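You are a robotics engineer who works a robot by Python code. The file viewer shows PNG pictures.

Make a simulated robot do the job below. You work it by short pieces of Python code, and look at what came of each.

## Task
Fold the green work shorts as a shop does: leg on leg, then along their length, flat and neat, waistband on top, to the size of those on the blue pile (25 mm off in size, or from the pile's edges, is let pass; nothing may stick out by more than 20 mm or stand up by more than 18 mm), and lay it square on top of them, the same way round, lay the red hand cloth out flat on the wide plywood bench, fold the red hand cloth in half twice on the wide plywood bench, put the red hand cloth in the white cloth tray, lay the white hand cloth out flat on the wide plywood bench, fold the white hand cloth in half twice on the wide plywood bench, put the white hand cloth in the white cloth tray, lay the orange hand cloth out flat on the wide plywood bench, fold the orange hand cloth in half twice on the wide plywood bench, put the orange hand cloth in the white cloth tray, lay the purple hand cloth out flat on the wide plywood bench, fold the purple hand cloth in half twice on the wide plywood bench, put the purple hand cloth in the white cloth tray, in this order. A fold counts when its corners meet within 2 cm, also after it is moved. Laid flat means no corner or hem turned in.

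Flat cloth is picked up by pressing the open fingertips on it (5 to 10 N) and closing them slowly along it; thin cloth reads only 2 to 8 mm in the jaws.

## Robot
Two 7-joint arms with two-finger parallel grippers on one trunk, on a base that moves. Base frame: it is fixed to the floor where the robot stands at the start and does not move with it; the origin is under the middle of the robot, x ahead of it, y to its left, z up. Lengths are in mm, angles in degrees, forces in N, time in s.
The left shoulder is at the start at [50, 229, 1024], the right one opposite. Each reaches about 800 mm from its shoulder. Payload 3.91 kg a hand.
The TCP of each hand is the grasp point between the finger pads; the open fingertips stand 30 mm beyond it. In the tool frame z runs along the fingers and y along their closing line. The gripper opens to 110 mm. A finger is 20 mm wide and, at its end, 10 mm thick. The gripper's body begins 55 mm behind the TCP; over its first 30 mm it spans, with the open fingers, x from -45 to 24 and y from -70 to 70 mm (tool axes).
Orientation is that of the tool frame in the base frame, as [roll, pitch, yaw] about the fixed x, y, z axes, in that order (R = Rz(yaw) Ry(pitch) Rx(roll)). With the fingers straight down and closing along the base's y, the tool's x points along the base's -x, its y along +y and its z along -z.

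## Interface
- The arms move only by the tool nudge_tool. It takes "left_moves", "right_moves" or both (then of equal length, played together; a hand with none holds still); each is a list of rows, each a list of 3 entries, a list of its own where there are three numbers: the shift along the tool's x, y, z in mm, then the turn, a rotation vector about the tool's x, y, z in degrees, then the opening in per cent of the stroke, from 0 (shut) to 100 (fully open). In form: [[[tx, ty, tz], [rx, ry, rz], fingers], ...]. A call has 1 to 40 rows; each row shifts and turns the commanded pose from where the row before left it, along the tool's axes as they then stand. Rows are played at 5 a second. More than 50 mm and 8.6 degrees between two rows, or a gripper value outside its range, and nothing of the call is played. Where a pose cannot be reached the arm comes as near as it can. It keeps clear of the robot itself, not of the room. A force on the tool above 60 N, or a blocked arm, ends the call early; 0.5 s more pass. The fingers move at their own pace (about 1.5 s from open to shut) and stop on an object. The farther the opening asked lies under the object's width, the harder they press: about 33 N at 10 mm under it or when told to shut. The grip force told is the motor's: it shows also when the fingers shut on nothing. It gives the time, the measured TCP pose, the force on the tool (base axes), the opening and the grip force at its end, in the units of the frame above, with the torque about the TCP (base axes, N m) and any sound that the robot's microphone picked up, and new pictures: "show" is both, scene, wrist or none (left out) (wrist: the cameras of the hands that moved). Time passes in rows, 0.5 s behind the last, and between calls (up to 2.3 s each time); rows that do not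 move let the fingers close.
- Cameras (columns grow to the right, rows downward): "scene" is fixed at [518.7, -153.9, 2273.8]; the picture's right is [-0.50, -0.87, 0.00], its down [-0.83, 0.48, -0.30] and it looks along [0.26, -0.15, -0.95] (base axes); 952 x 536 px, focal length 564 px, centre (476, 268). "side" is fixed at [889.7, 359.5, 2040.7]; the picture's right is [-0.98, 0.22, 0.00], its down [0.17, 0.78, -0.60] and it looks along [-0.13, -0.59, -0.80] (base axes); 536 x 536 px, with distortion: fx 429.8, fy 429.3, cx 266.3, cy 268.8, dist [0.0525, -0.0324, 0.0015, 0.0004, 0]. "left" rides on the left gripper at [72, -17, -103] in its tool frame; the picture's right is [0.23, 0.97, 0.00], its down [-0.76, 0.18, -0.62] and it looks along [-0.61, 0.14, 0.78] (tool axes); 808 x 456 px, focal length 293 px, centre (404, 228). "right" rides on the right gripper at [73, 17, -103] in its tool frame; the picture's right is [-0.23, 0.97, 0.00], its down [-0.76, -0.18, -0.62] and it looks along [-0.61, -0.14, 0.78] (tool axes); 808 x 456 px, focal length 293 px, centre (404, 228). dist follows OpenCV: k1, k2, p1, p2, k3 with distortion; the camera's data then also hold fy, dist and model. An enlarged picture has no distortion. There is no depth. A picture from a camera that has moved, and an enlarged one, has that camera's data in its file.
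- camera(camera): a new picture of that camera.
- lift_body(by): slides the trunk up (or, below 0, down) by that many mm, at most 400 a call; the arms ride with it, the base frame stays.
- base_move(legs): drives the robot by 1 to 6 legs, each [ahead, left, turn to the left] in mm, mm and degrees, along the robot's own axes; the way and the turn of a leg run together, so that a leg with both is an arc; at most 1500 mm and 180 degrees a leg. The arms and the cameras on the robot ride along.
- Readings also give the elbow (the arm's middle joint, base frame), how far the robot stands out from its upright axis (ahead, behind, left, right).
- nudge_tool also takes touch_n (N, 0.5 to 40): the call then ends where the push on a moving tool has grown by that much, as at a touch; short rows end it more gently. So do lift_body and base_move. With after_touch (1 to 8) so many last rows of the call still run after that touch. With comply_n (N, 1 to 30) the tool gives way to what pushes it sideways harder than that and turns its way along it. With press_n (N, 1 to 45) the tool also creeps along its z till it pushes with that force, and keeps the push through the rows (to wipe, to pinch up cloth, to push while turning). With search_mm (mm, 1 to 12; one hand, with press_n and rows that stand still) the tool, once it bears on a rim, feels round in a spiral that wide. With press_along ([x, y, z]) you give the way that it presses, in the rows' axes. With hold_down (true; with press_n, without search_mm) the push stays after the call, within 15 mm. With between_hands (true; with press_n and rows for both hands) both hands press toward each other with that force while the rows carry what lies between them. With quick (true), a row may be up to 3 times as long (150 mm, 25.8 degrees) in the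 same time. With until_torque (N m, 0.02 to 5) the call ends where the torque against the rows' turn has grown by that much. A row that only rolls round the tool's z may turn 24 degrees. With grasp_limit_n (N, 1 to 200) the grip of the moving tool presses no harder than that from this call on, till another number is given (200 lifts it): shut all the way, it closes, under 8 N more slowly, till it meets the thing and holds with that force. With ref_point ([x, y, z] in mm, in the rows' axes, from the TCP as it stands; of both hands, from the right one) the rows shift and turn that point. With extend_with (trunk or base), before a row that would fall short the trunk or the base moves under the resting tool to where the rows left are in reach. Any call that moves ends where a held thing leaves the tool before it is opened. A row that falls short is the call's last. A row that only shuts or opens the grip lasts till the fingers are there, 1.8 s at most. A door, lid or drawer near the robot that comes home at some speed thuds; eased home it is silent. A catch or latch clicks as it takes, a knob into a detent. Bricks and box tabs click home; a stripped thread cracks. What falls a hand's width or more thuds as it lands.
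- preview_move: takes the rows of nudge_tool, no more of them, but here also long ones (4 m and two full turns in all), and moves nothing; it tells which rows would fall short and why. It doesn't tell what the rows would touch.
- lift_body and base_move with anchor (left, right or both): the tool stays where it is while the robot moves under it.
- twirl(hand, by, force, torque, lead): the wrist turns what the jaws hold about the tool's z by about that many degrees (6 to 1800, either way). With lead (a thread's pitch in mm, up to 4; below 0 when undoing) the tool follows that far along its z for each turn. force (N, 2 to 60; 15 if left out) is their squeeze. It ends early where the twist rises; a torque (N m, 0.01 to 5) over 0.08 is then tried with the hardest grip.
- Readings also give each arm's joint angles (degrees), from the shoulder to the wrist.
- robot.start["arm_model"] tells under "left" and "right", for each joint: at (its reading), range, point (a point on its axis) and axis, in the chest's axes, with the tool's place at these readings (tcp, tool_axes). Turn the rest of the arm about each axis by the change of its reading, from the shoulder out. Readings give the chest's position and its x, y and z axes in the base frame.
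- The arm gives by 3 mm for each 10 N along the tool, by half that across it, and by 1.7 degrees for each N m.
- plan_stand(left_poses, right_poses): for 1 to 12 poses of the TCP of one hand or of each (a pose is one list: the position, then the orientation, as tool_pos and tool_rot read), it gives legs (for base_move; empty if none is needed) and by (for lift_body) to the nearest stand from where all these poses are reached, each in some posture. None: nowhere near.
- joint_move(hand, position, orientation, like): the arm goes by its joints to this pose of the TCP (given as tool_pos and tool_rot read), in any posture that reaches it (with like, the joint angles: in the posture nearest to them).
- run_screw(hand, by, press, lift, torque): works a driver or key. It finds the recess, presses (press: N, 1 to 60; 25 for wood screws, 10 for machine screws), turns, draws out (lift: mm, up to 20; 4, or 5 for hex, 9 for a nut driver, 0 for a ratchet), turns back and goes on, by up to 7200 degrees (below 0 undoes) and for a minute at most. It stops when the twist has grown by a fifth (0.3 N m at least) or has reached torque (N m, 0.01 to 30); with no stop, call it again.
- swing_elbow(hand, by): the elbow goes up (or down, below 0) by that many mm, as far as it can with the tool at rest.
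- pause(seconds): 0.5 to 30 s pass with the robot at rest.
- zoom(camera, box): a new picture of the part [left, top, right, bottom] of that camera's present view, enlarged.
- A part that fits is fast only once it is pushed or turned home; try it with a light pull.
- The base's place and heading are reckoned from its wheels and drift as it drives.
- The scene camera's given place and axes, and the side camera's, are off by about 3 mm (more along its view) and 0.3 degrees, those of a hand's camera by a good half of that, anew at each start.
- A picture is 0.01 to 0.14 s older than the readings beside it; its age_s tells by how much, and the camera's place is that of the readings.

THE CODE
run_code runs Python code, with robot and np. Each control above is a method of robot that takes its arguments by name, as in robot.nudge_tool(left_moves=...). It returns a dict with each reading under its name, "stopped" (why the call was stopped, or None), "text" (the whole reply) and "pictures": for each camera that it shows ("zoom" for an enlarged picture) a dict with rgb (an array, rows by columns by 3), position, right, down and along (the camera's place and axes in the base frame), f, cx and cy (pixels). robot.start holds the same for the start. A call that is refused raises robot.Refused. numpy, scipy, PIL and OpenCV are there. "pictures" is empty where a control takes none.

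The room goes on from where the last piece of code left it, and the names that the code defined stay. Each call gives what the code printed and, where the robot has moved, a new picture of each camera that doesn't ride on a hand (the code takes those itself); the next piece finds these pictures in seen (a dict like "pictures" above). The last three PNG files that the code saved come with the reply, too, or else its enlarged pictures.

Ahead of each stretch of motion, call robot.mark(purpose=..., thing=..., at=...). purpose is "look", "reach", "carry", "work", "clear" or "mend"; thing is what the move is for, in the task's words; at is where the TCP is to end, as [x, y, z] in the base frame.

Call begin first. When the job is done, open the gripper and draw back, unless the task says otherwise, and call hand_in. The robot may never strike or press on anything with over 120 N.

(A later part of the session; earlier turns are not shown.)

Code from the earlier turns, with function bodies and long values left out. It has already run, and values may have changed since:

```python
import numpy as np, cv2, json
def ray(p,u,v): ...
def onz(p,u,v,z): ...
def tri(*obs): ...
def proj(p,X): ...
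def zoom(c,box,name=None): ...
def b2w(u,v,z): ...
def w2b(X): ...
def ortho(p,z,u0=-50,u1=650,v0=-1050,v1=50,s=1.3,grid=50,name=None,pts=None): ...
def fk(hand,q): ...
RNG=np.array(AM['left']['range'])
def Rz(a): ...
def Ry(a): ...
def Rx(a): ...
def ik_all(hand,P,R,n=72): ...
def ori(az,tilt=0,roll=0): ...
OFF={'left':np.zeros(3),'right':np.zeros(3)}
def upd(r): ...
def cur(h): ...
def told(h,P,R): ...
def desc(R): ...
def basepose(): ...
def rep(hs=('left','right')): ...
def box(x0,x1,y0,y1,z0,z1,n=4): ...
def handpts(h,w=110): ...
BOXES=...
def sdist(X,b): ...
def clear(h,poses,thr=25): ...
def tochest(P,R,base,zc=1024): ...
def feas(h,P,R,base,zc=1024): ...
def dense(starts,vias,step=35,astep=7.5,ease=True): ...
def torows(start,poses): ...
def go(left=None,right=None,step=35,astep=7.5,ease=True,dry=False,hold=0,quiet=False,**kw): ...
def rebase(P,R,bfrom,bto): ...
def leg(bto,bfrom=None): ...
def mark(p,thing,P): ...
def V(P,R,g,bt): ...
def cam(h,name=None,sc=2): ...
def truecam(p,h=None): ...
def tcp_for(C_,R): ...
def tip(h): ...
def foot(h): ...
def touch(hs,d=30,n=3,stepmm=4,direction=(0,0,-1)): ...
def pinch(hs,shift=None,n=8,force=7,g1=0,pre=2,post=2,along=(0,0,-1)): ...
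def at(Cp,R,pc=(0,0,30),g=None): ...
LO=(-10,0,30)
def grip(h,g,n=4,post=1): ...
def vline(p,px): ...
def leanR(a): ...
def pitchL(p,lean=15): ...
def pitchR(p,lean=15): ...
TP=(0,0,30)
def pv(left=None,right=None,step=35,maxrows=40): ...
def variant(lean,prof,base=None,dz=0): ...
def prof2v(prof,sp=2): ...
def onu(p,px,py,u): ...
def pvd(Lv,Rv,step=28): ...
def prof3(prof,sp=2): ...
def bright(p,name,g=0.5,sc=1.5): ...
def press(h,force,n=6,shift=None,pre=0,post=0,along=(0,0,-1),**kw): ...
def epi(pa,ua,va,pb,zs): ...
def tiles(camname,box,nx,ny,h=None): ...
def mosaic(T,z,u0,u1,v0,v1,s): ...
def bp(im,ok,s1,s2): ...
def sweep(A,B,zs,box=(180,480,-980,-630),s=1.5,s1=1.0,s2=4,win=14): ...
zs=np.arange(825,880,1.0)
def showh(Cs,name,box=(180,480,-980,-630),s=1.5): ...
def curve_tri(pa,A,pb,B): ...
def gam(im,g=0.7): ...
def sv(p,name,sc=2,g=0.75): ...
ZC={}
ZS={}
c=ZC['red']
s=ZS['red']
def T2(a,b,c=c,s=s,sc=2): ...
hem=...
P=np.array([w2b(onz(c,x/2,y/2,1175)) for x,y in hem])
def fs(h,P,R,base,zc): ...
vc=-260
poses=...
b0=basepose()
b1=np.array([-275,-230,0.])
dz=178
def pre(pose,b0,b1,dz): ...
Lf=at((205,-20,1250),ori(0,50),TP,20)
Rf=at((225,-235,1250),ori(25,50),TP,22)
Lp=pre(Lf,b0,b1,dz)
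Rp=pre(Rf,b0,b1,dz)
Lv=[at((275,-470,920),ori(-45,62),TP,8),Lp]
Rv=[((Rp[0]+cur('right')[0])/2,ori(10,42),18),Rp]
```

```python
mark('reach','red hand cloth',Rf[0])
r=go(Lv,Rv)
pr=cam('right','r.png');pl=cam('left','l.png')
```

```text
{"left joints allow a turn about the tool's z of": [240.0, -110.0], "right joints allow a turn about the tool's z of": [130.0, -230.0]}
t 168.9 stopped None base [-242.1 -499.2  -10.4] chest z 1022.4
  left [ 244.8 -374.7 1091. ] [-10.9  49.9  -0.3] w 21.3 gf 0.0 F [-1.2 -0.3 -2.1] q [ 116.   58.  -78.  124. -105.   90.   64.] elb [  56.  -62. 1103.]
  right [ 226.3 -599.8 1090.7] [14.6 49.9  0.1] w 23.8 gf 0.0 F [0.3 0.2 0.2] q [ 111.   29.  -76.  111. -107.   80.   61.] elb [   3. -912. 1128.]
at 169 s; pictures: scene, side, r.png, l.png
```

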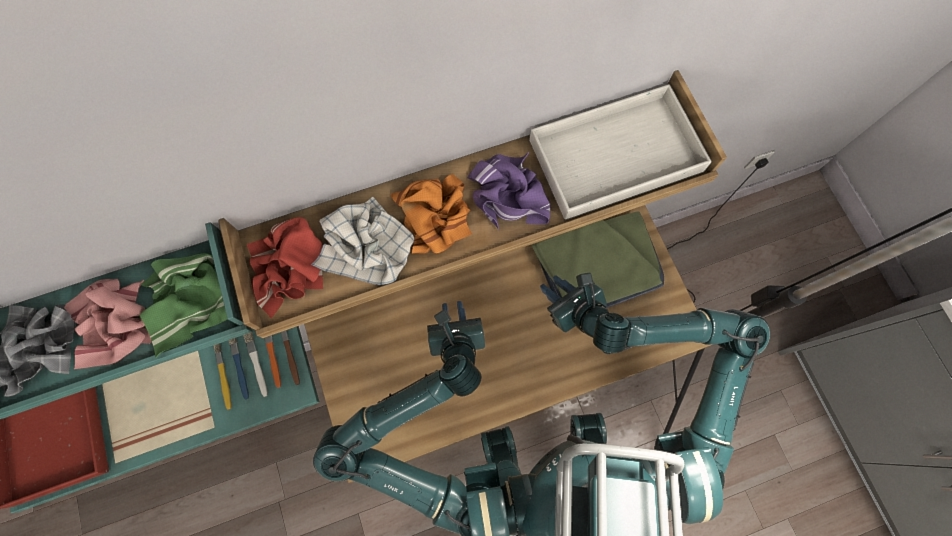

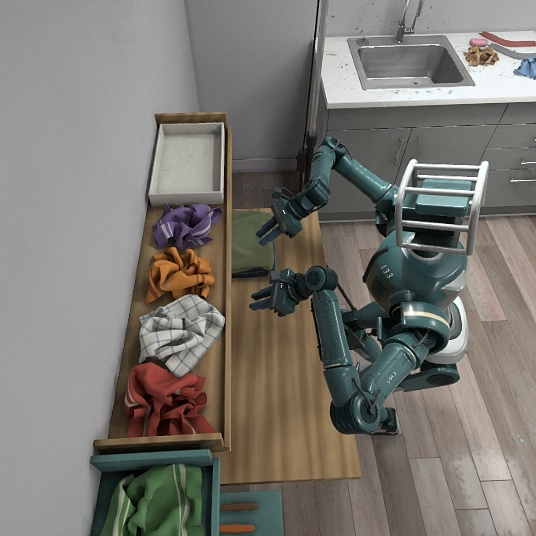

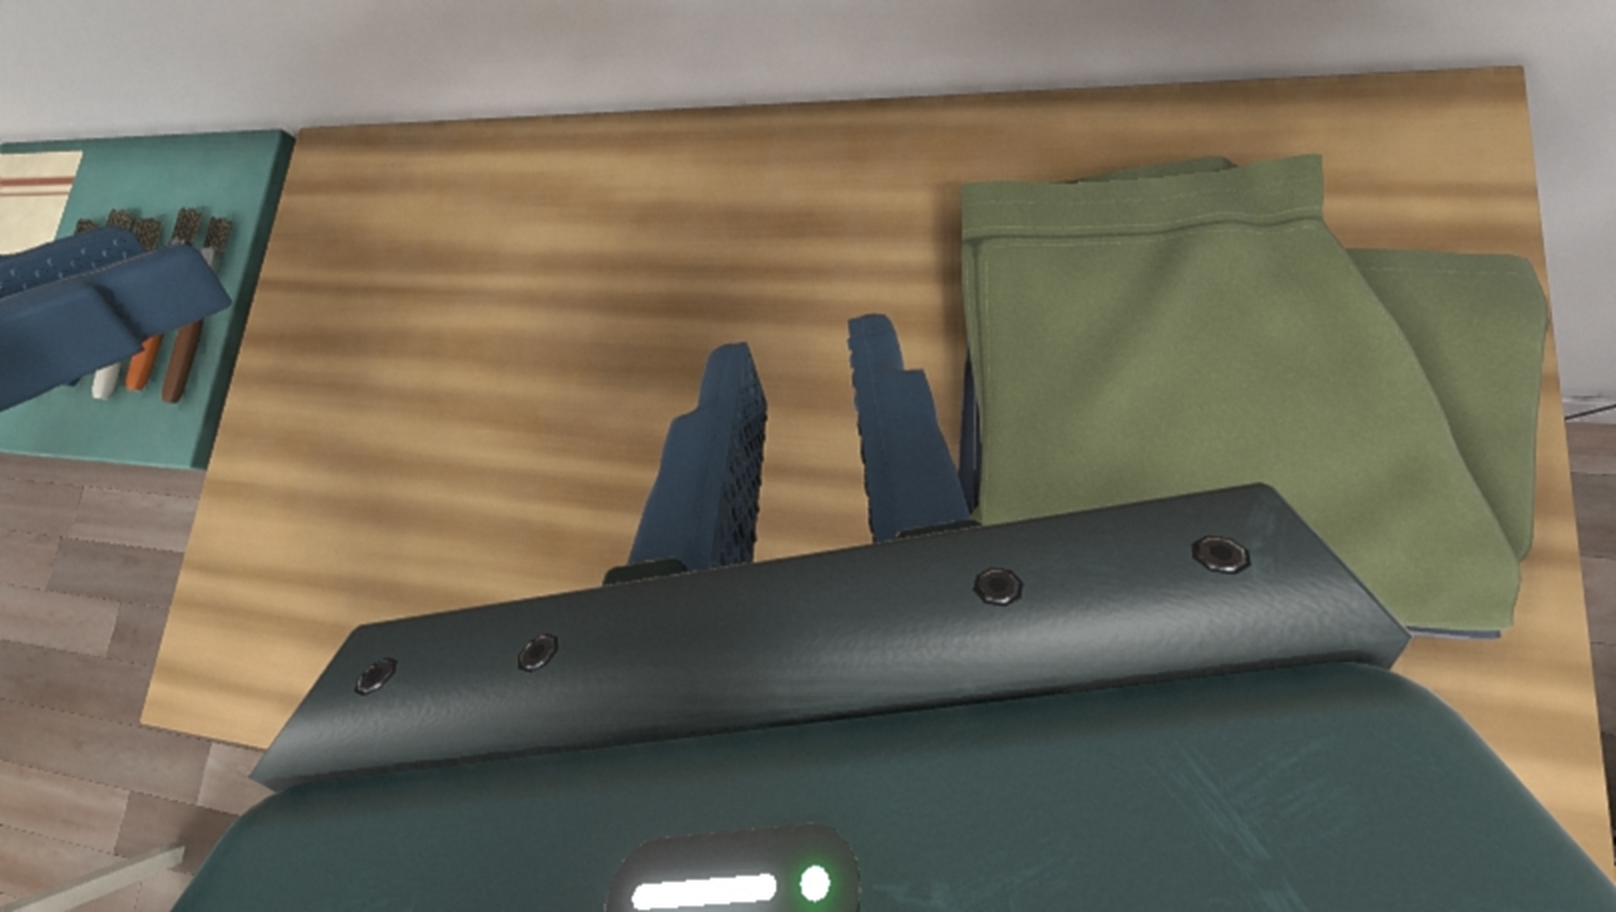

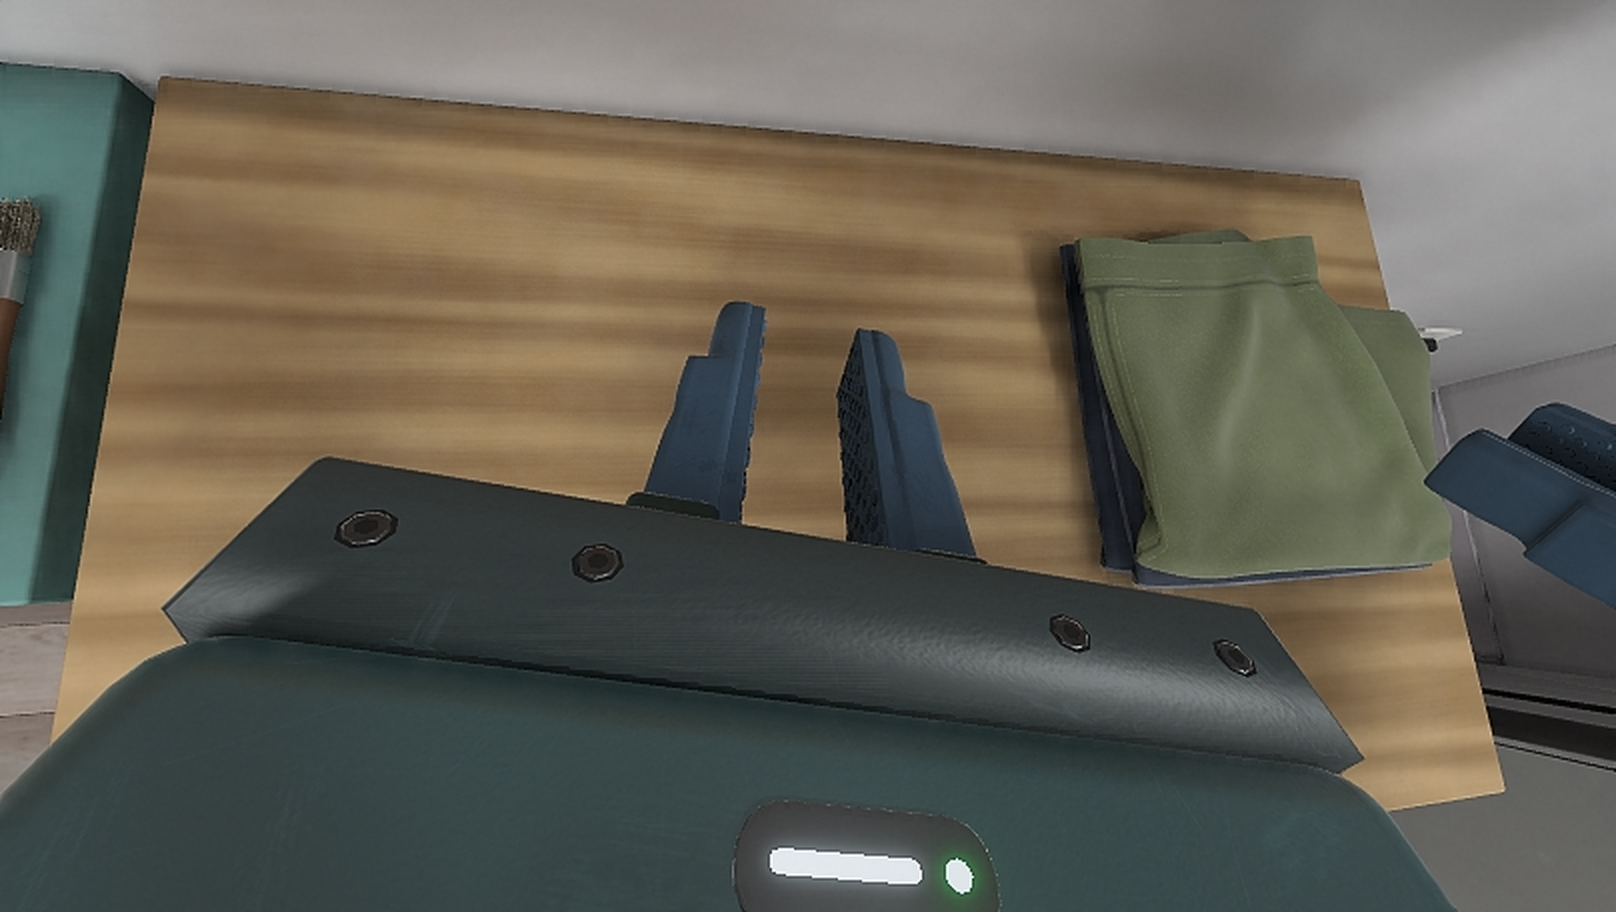

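```python
TR3=tiles('right',[470,65,790,330],2,3,'right');TL3=tiles('left',[520,105,735,300],2,3,'left')
def sweep2(A,B,zs,box=(180,480,-980,-630),s=1.5,s1=0.8,s2=3,win=10,du=(0,)):
    C=[]
    for z in zs:
        a,oa=mosaic(A,z,*box,s);b,ob=mosaic(B,z,*box,s)
        ga=(a[...,1]>a[...,0]*1.02)&(a[...,1]>a[...,2]*1.1)&oa;gb=(b[...,1]>b[...,0]*1.02)&(b[...,1]>b[...,2]*1.1)&ob
        ga=cv2.erode(ga.astype(np.uint8),np.ones((3,3)))>0;gb=cv2.erode(gb.astype(np.uint8),np.ones((3,3)))>0
        x=bp(a,ga,s1,s2);y=bp(b,gb,s1,s2);G=lambda q:cv2.GaussianBlur(q.astype(np.float32),(0,0),win)
        row=[]
        for d in du:
            y2=np.roll(y,d,0);m=ga&np.roll(gb,d,0)
            row.append(G(x*y2*m)/np.sqrt(G(x*x*m)*G(y2*y2*m)+1e-12)*np.minimum(1,G(m)*2))
        C.append(row)
    return np.array(C)
CC=sweep2(TR3,TL3,zs,du=range(-6,7))
sc=CC.max(0).mean((1,2));print(sc.round(3));k=sc.argmax()
showh([CC[:,k],CC[:,max(0,k-1):k+2].max(1)],'h.png')
tr=truecam(pr,'right');tl=truecam(pl,'left')
for nm,a,b in[('waist corner',(1322,154),(1312,236)),('waist centre',(963,185),(1080,240)),('under band',(1222,157),(1240,229)),('band seam',(1322,217),(1318,282))]:
    X,e=tri((tr,a[0]/2,a[1]/2),(tl,b[0]/2,b[1]/2));print(nm,w2b(X).round(1),e)
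```

```text
[0.2 0.2 0.2 0.3 0.3 0.3 0.3 0.2 0.2 0.2 0.2 0.2 0.2]
waist corner [ 463.  -844.1  855.6] [0.7, 0.7]
waist centre [ 451.4 -638.3  846.6] [1.7, 1.7]
under band [ 479.3 -801.2  833.3] [0.5, 0.5]
band seam [ 424.  -844.5  852.7] [0.6, 0.6]
at 169 s; pictures: h.png
```

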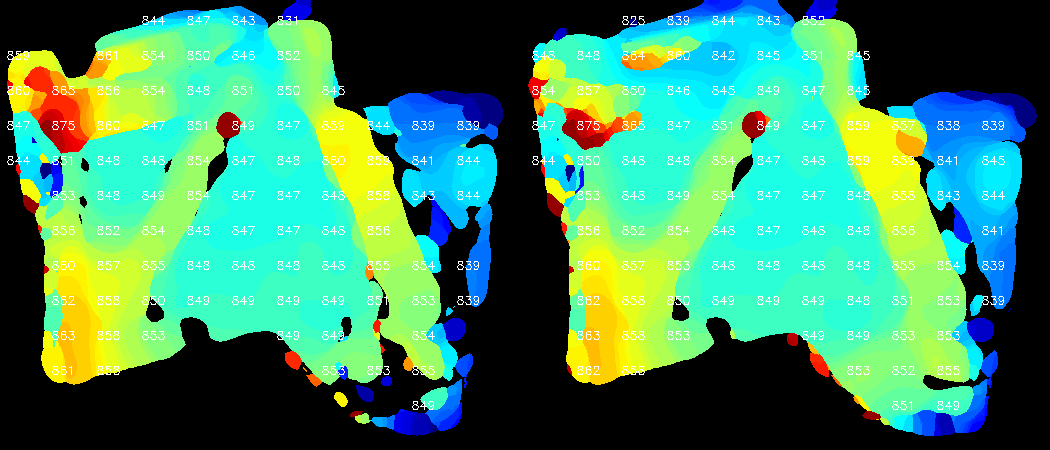

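```python
mark('reach','red hand cloth',Rf[0])
r=upd(robot.base_move(legs=[leg(b1)]));print(r['stopped'])
r=upd(robot.lift_body(by=dz));rep()
pr=cam('right','r.png');pl=cam('left','l.png')
```

```text
None
t 174.4 stopped None base [-270.3 -228.8    0.6] chest z 1199.5
  left [ 177.5  -15.1 1268.2] [-0.2 49.9 -0.3] w 21.3 gf 0.0 F [-1.  -0.4 -1.8] q [ 116.   58.  -78.  124. -105.   90.   64.] elb [ -65.  256. 1281.]
  right [ 202.8 -241.4 1268.2] [25.3 49.8  0.1] w 23.8 gf 0.0 F [ 0.1 -0.1  0.3] q [ 111.   29.  -76.  111. -107.   80.   61.] elb [  41. -588. 1306.]
at 174 s; pictures: scene, side, r.png, l.png
```

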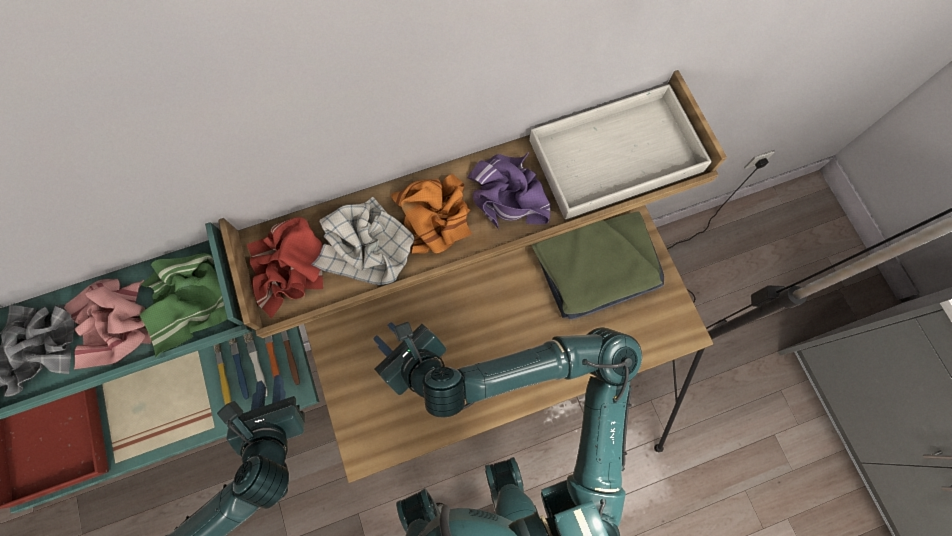

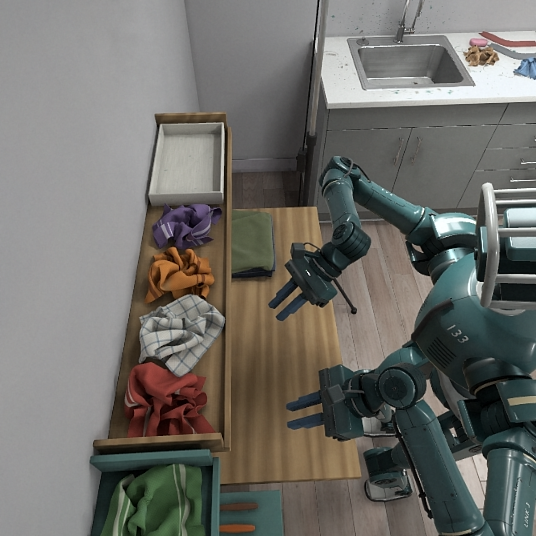

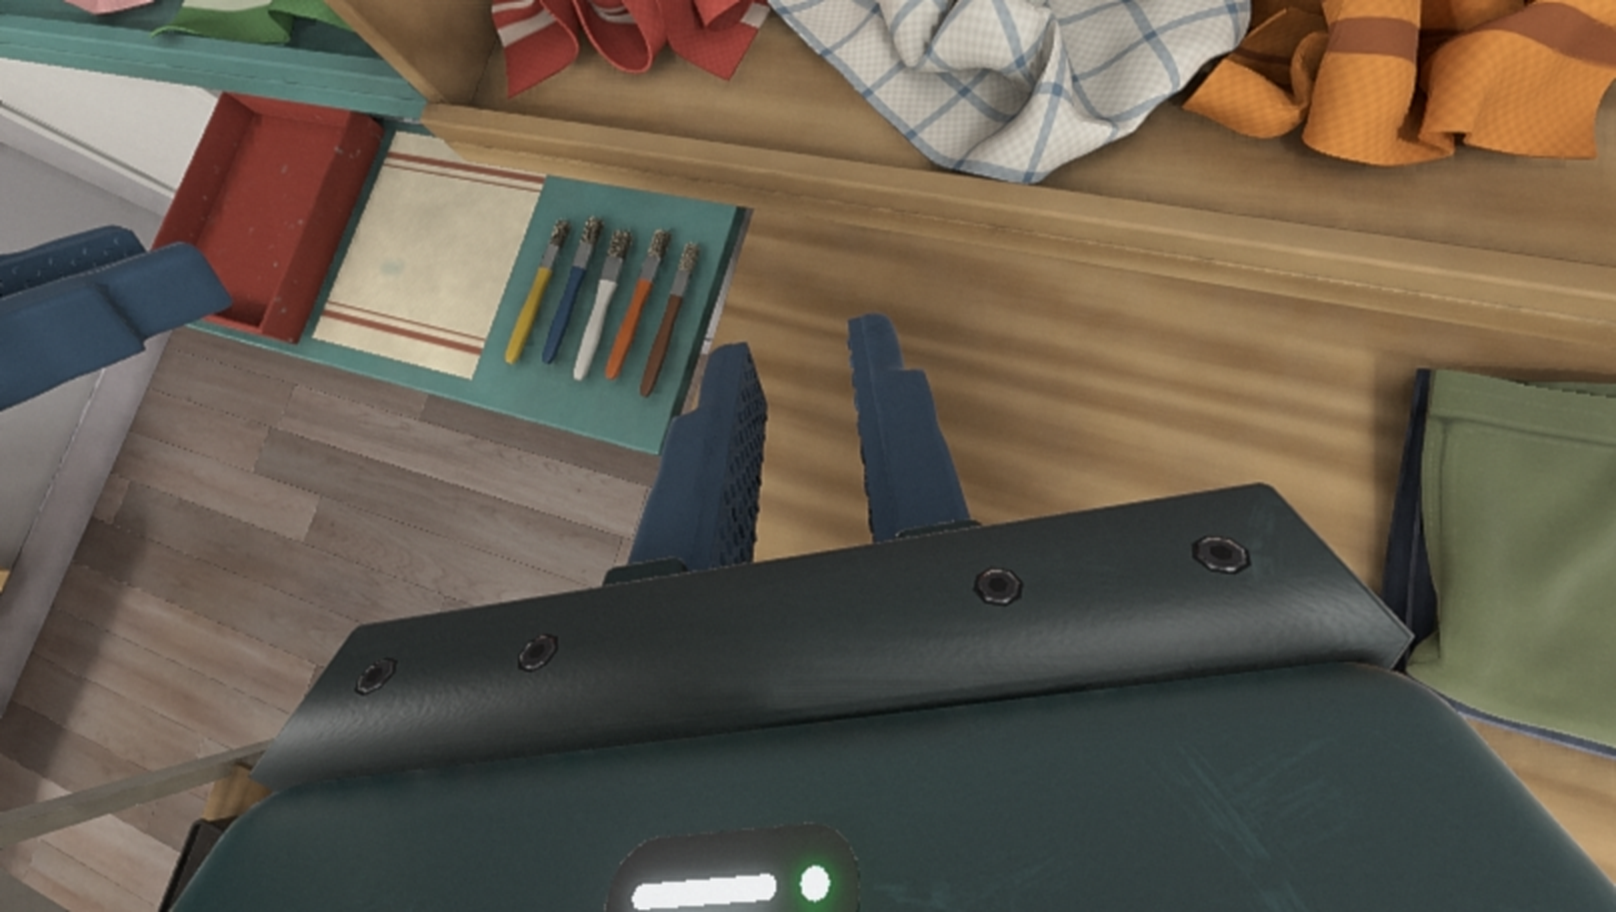

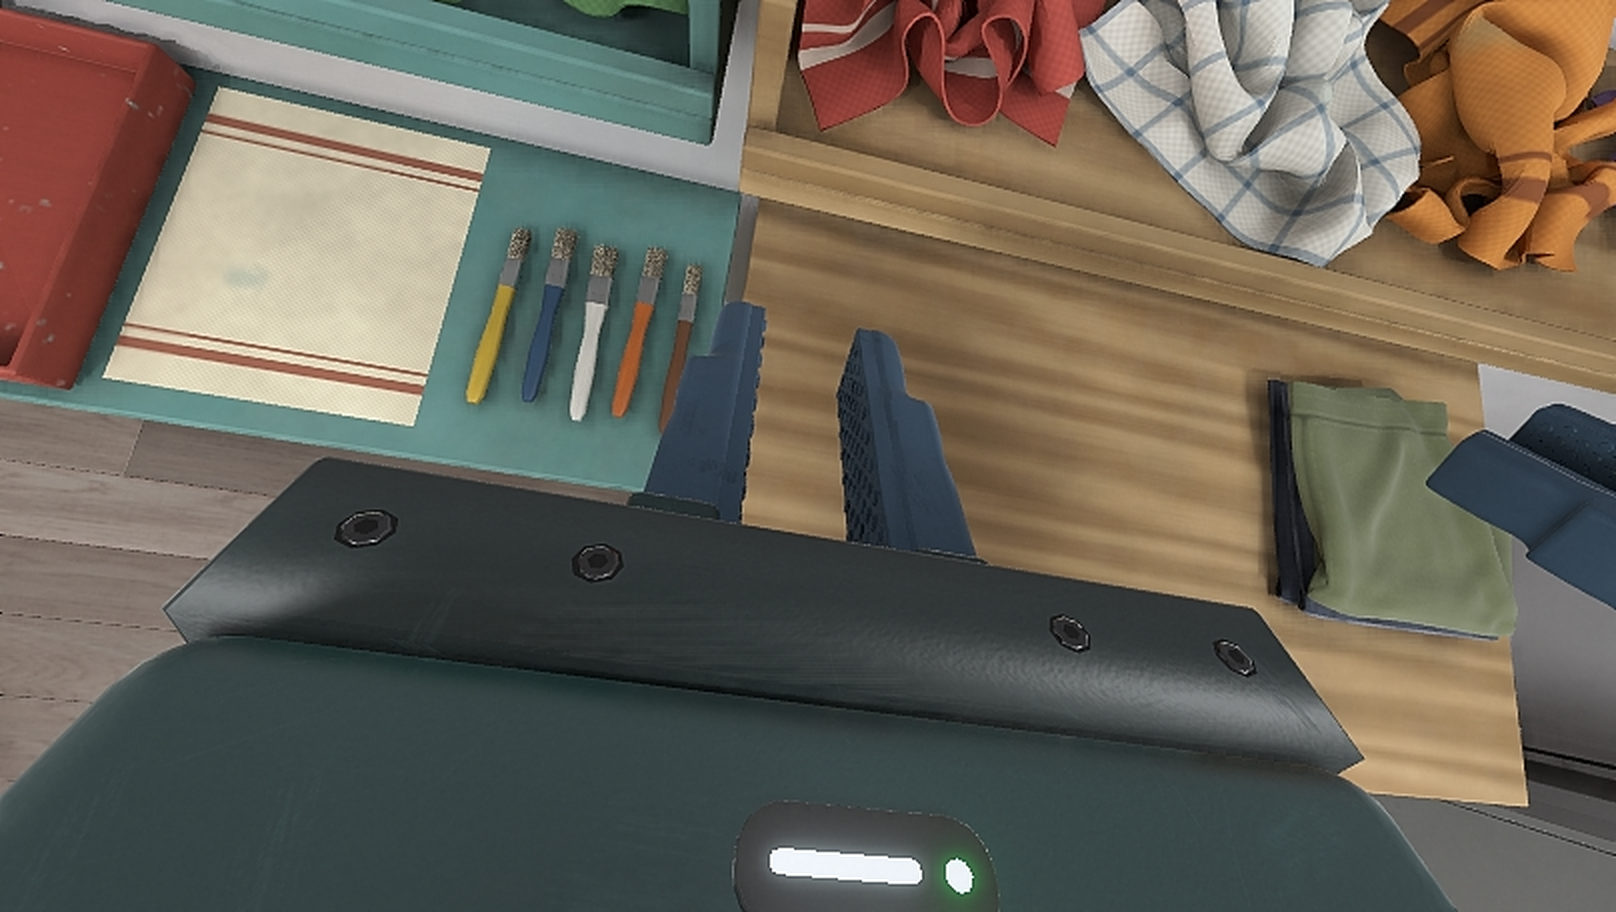

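```python
zl=zoom('left',[390,0,560,96]);zr=zoom('right',[235,0,405,96]);sv(zl,'zl.png');sv(zr,'zr.png')
tr=truecam(pr,'right');tl=truecam(pl,'left')
for nm,a,b in[('A',(508,97),(821,131)),('B',(727,80),(1056,146)),('orange c',(1184,104),(1386,218)),('orange c2',(1594,158),(1576,271)),('bench bl',(753,209),(759,198)),('white c',(770,3),(1081,31))]:
    X,e=tri((tr,a[0]/2,a[1]/2),(tl,b[0]/2,b[1]/2));print(nm,w2b(X).round(1),e, w2b(onz(tr,a[0]/2,a[1]/2,1157)).round(1),w2b(onz(tl,b[0]/2,b[1]/2,1157)).round(1))
for nm,a in [('fr',(1528,805))]: print(w2b(onz(tl,a[0]/2,a[1]/2,800)))
print(OFF)
```

```text
A [ 345.9  -15.5 1160.3] [2.4, 2.4] [ 351.4   -9.9 1157. ] [ 345.6  -15.9 1157. ]
B [ 370.3 -130.3 1161.8] [1.8, 1.8] [ 376.7 -126.4 1157. ] [ 372.6 -132.6 1157. ]
orange c [ 383.6 -325.9 1162.4] [2.4, 2.4] [ 391.6 -327.4 1157. ] [ 385.8 -331.7 1157. ]
orange c2 [ 385.4 -461.7 1159.5] [0.7, 0.7] [ 388.6 -464.  1157. ] [ 387.  -465.9 1157. ]
bench bl [525.7   9.2 811.9] [13.8, 13.8] [ 313.5 -160.4 1157. ] [ 304.3    6.1 1157. ]
white c [ 423.8 -134.9 1164.8] [7.6, 7.6] [ 421.1 -134.8 1157. ] [ 446.1 -142.2 1157. ]
[  15.9 -994.8  800. ]
{'left': array([ -5., -10.,   0.]), 'right': array([ 2., -2.,  0.])}
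at 174 s; pictures: zl.png, zr.png
```

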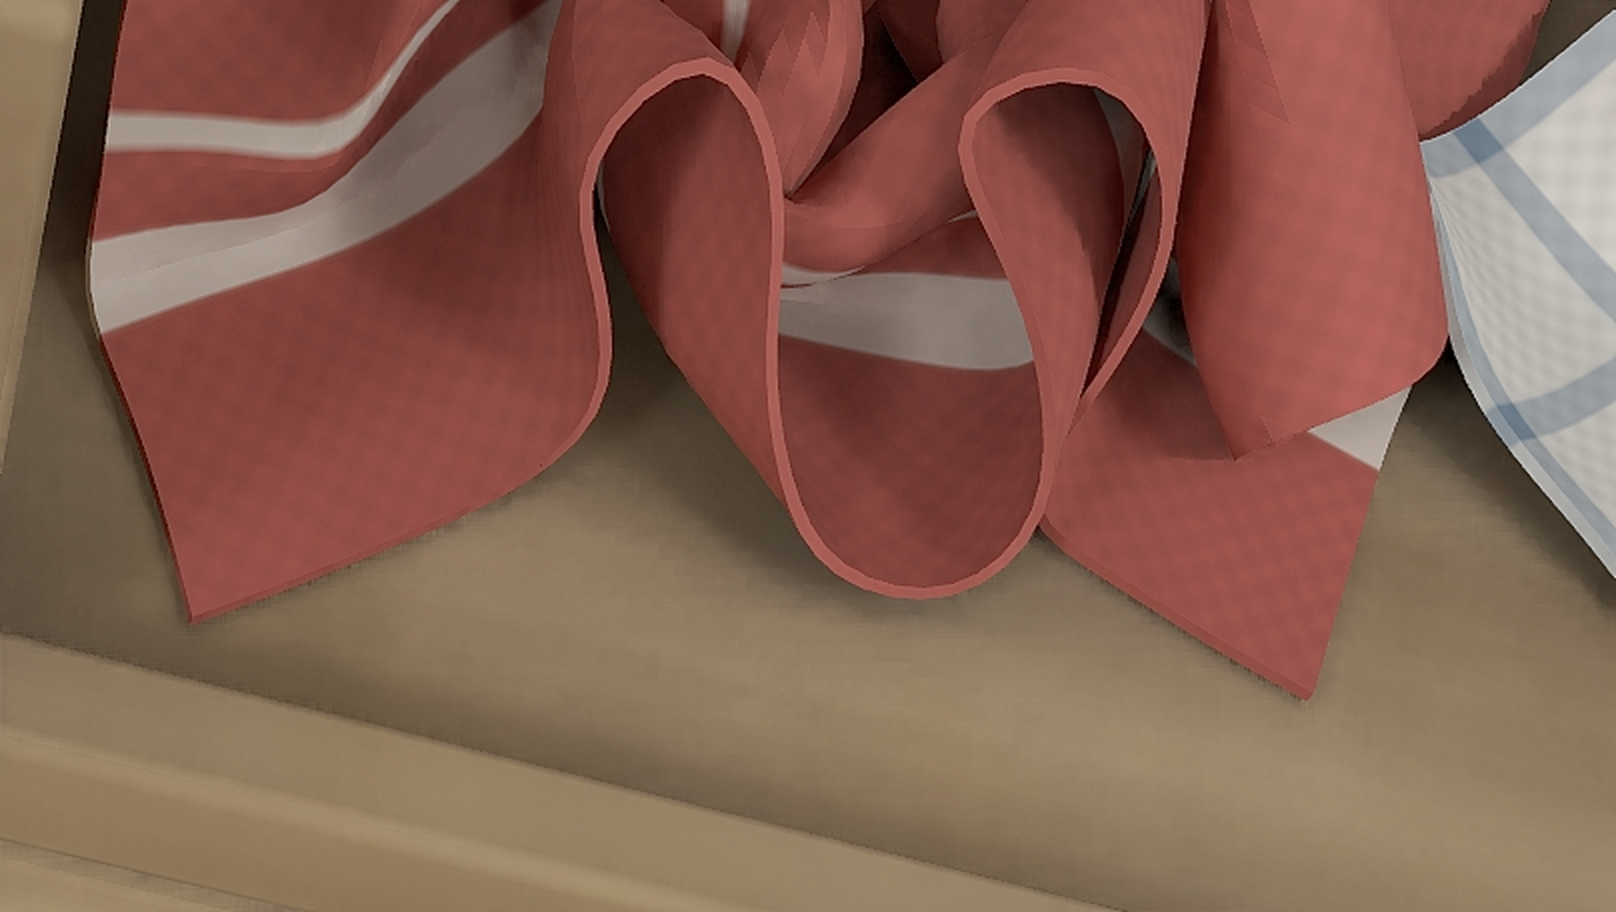

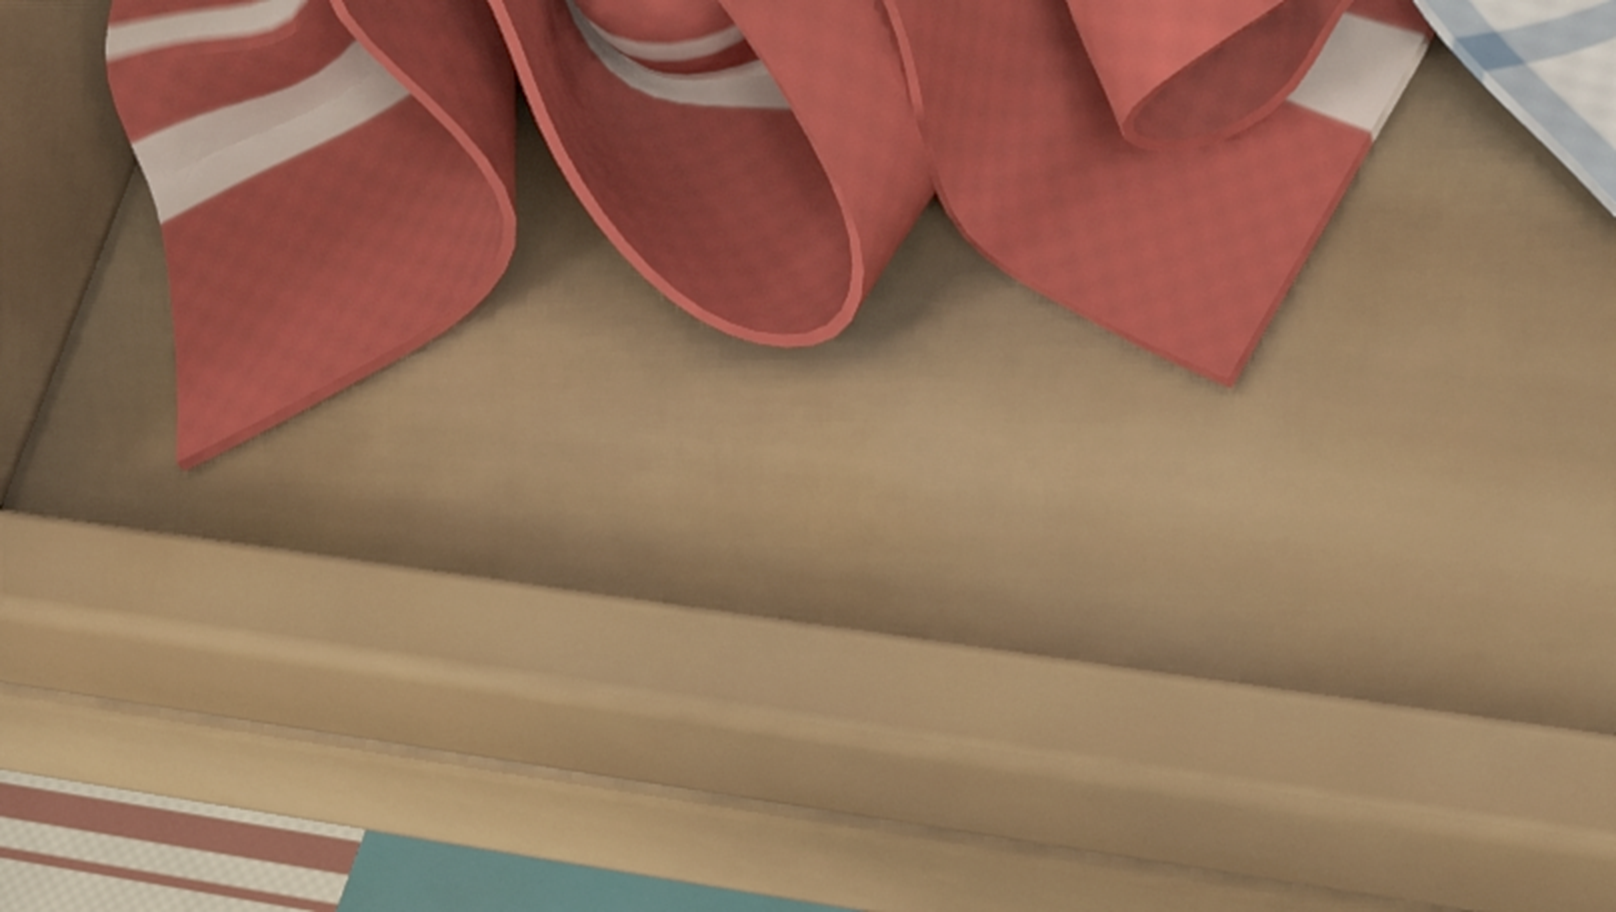

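```python
OFF['left']=np.array([-2.,-15.,0]);OFF['right']=np.array([0.,-10.,0])
BOXES['shelf']=([320,-1015,1140],[560,12,1155]);BOXES['lip']=([320,-1015,1140],[333,12,1170])
Rv=[at((310,-170,1225),ori(25,50),LO,20),at((362,-140,1192),ori(25,50),LO,20)]
Lv=[at((250,-10,1240),ori(3,50),LO,19),at((295,-5,1215),ori(8,50),LO,19)]
D=go(Lv,Rv,dry=True)
mark('reach','red hand cloth',Rv[-1][0])
r=go(Lv,Rv)
pr=cam('right','r.png');pl=cam('left','l.png')
```

```text
rows 7 {'left': {('fing', 'sideL'): (25, 6), ('fing', 'tealshelf'): (22, 6)}, 'right': {}}
every row is in reach
{"left joints allow a turn about the tool's z of": [240.0, -140.0], "right joints allow a turn about the tool's z of": [150.0, -220.0]}
t 176.5 stopped None base [-270.4 -228.8    0.6] chest z 1199.6
  left [ 278.5   -7.8 1242.2] [ 8.  50.  -0.1] w 21.3 gf 0.0 F [-1.2 -0.5 -1.6] q [ 109.   50.  -83.  107. -117.   85.   63.] elb [ -21.  225. 1271.]
  right [ 347.  -147.  1218.7] [25.  49.8 -0. ] w 23.8 gf 0.1 F [ 0.3 -0.1  0.1] q [ 103.    4.  -83.   69. -114.   65.   46.] elb [  82. -459. 1273.]
at 177 s; pictures: scene, side, r.png, l.png
```

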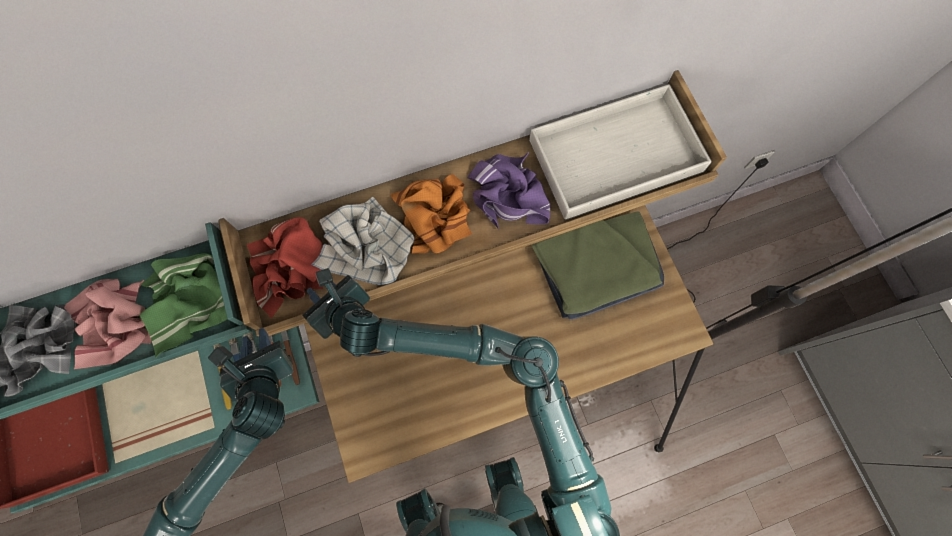

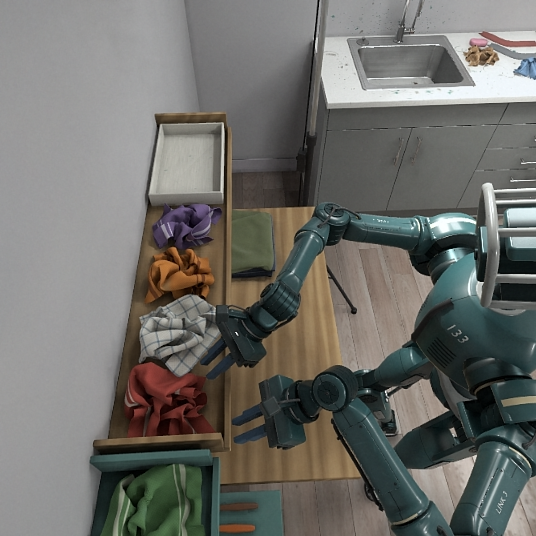

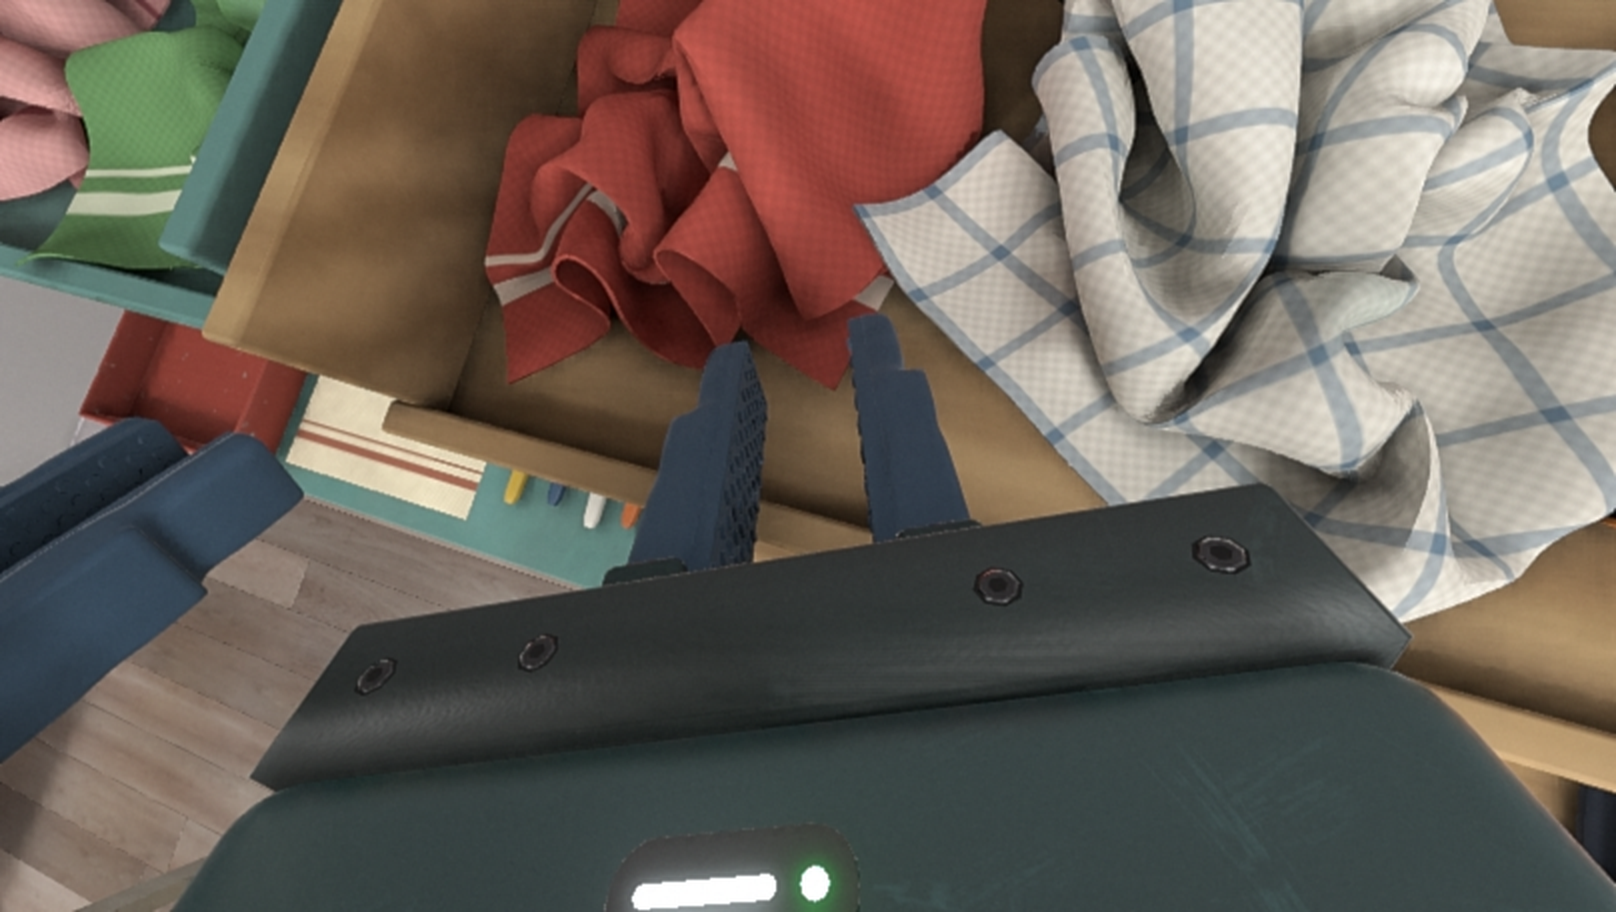

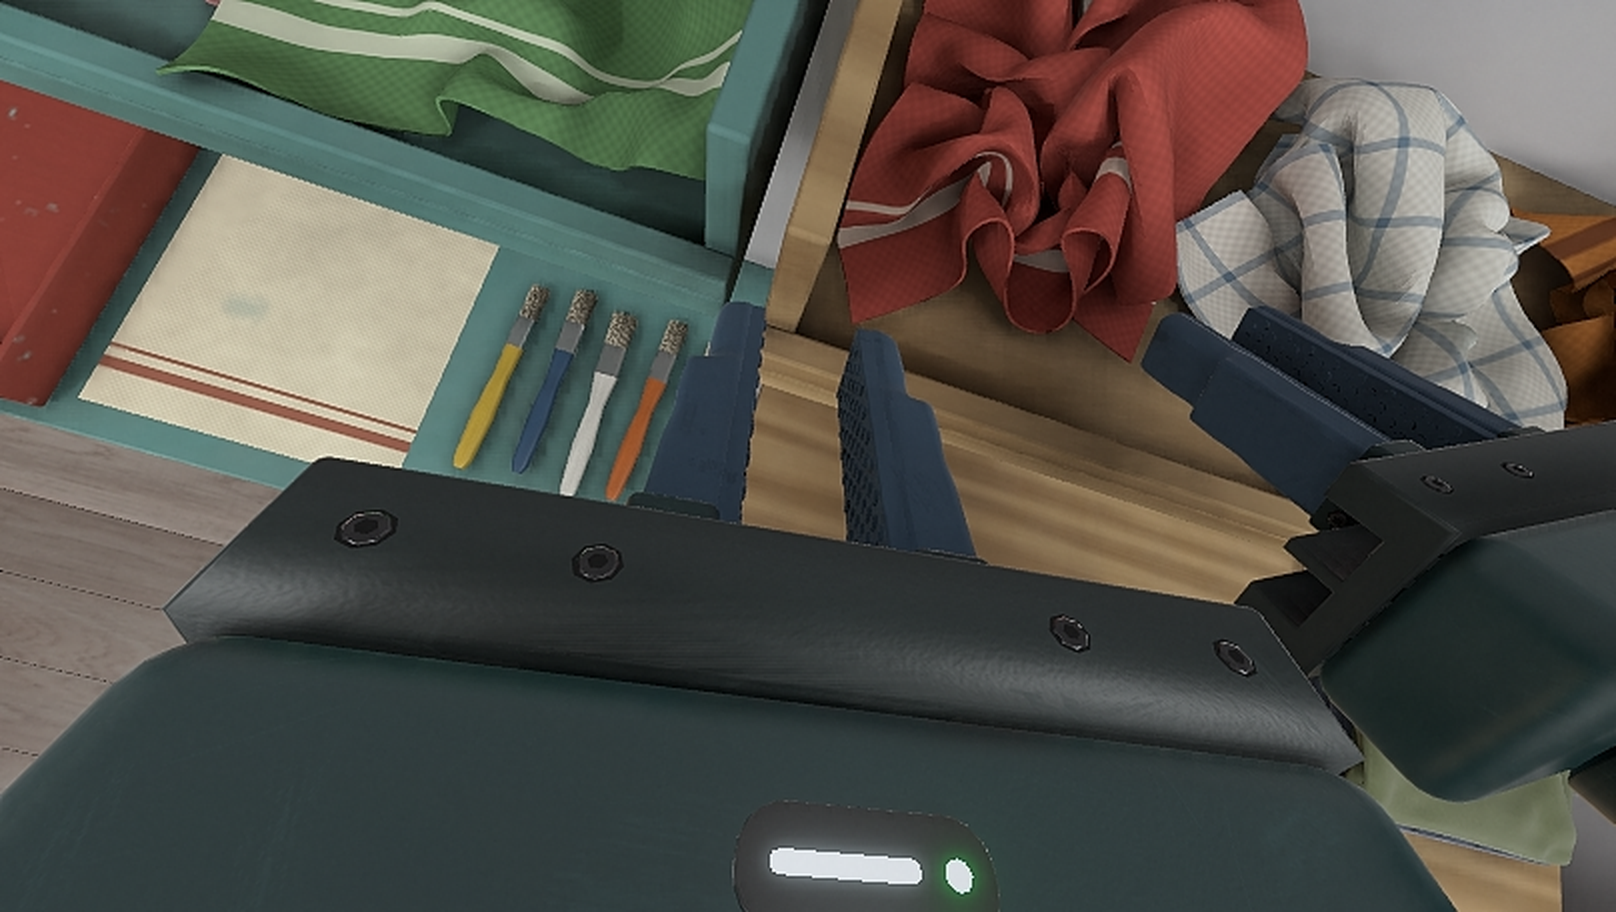

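```python
tr=truecam(pr,'right');tl=truecam(pl,'left');zr0=truecam(zr,'right');zl0=truecam(zl,'left')
def TT(*o):
    X,e=tri(*[(p,x/2,y/2) for p,x,y in o]);return w2b(X).round(1),e
print('B r-r',TT((tr,836,390),(zr0,1230,385)),'l-l',TT((tl,1130,362),(zl0,1308,702)),'r-l',TT((tr,836,390),(tl,1130,362)))
print('A r-r',TT((tr,508,384),(zr0,183,468)),'l-l',TT((tl,853,326),(zl0,192,624)),'r-l',TT((tr,508,384),(tl,853,326)))
print('over r-r',TT((tr,806,319),(zr0,1123,135)),'l-l',TT((tl,1120,303),(zl0,1237,458)))
print('wall top front inner',TT((tr,238,345),(tl,831,237)),'outer',TT((tr,203,332),(tl,788,229)))
print('stripe B',TT((tr,880,311),(zr0,1372,135)),'stripe A',TT((tl,839,249),(zl0,102,335)))
ortho(tr,1158,320,440,-180,20,7,10,'a.png');ortho(tl,1158,320,440,-180,20,7,10,'b.png');
```

```text
B r-r (array([ 371.2, -138.3, 1161. ]), [0.3, 0.3]) l-l (array([ 370.9, -135.2, 1160.6]), [0.0, 0.0]) r-l (array([ 372.7, -137.6, 1157.2]), [0.4, 0.4])
A r-r (array([ 345.9,  -22.1, 1160.6]), [0.3, 0.3]) l-l (array([ 342.2,  -20.3, 1164.2]), [0.3, 0.3]) r-l (array([ 345.4,  -21.1, 1159.3]), [0.7, 0.7])
over r-r (array([ 388.7, -124.5, 1170.7]), [0.5, 0.5]) l-l (array([ 389.4, -121.2, 1168.2]), [0.0, 0.0])
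wall top front inner (array([ 330.5,   -0.7, 1228.8]), [0.8, 0.8]) outer (array([ 330.1,   10.8, 1228.6]), [0.6, 0.6])
stripe B (array([ 399.5, -145.1, 1162.5]), [0.5, 0.5]) stripe A (array([ 370. ,   -7. , 1164.6]), [0.0, 0.0])
at 177 s; pictures: a.png, b.png
```

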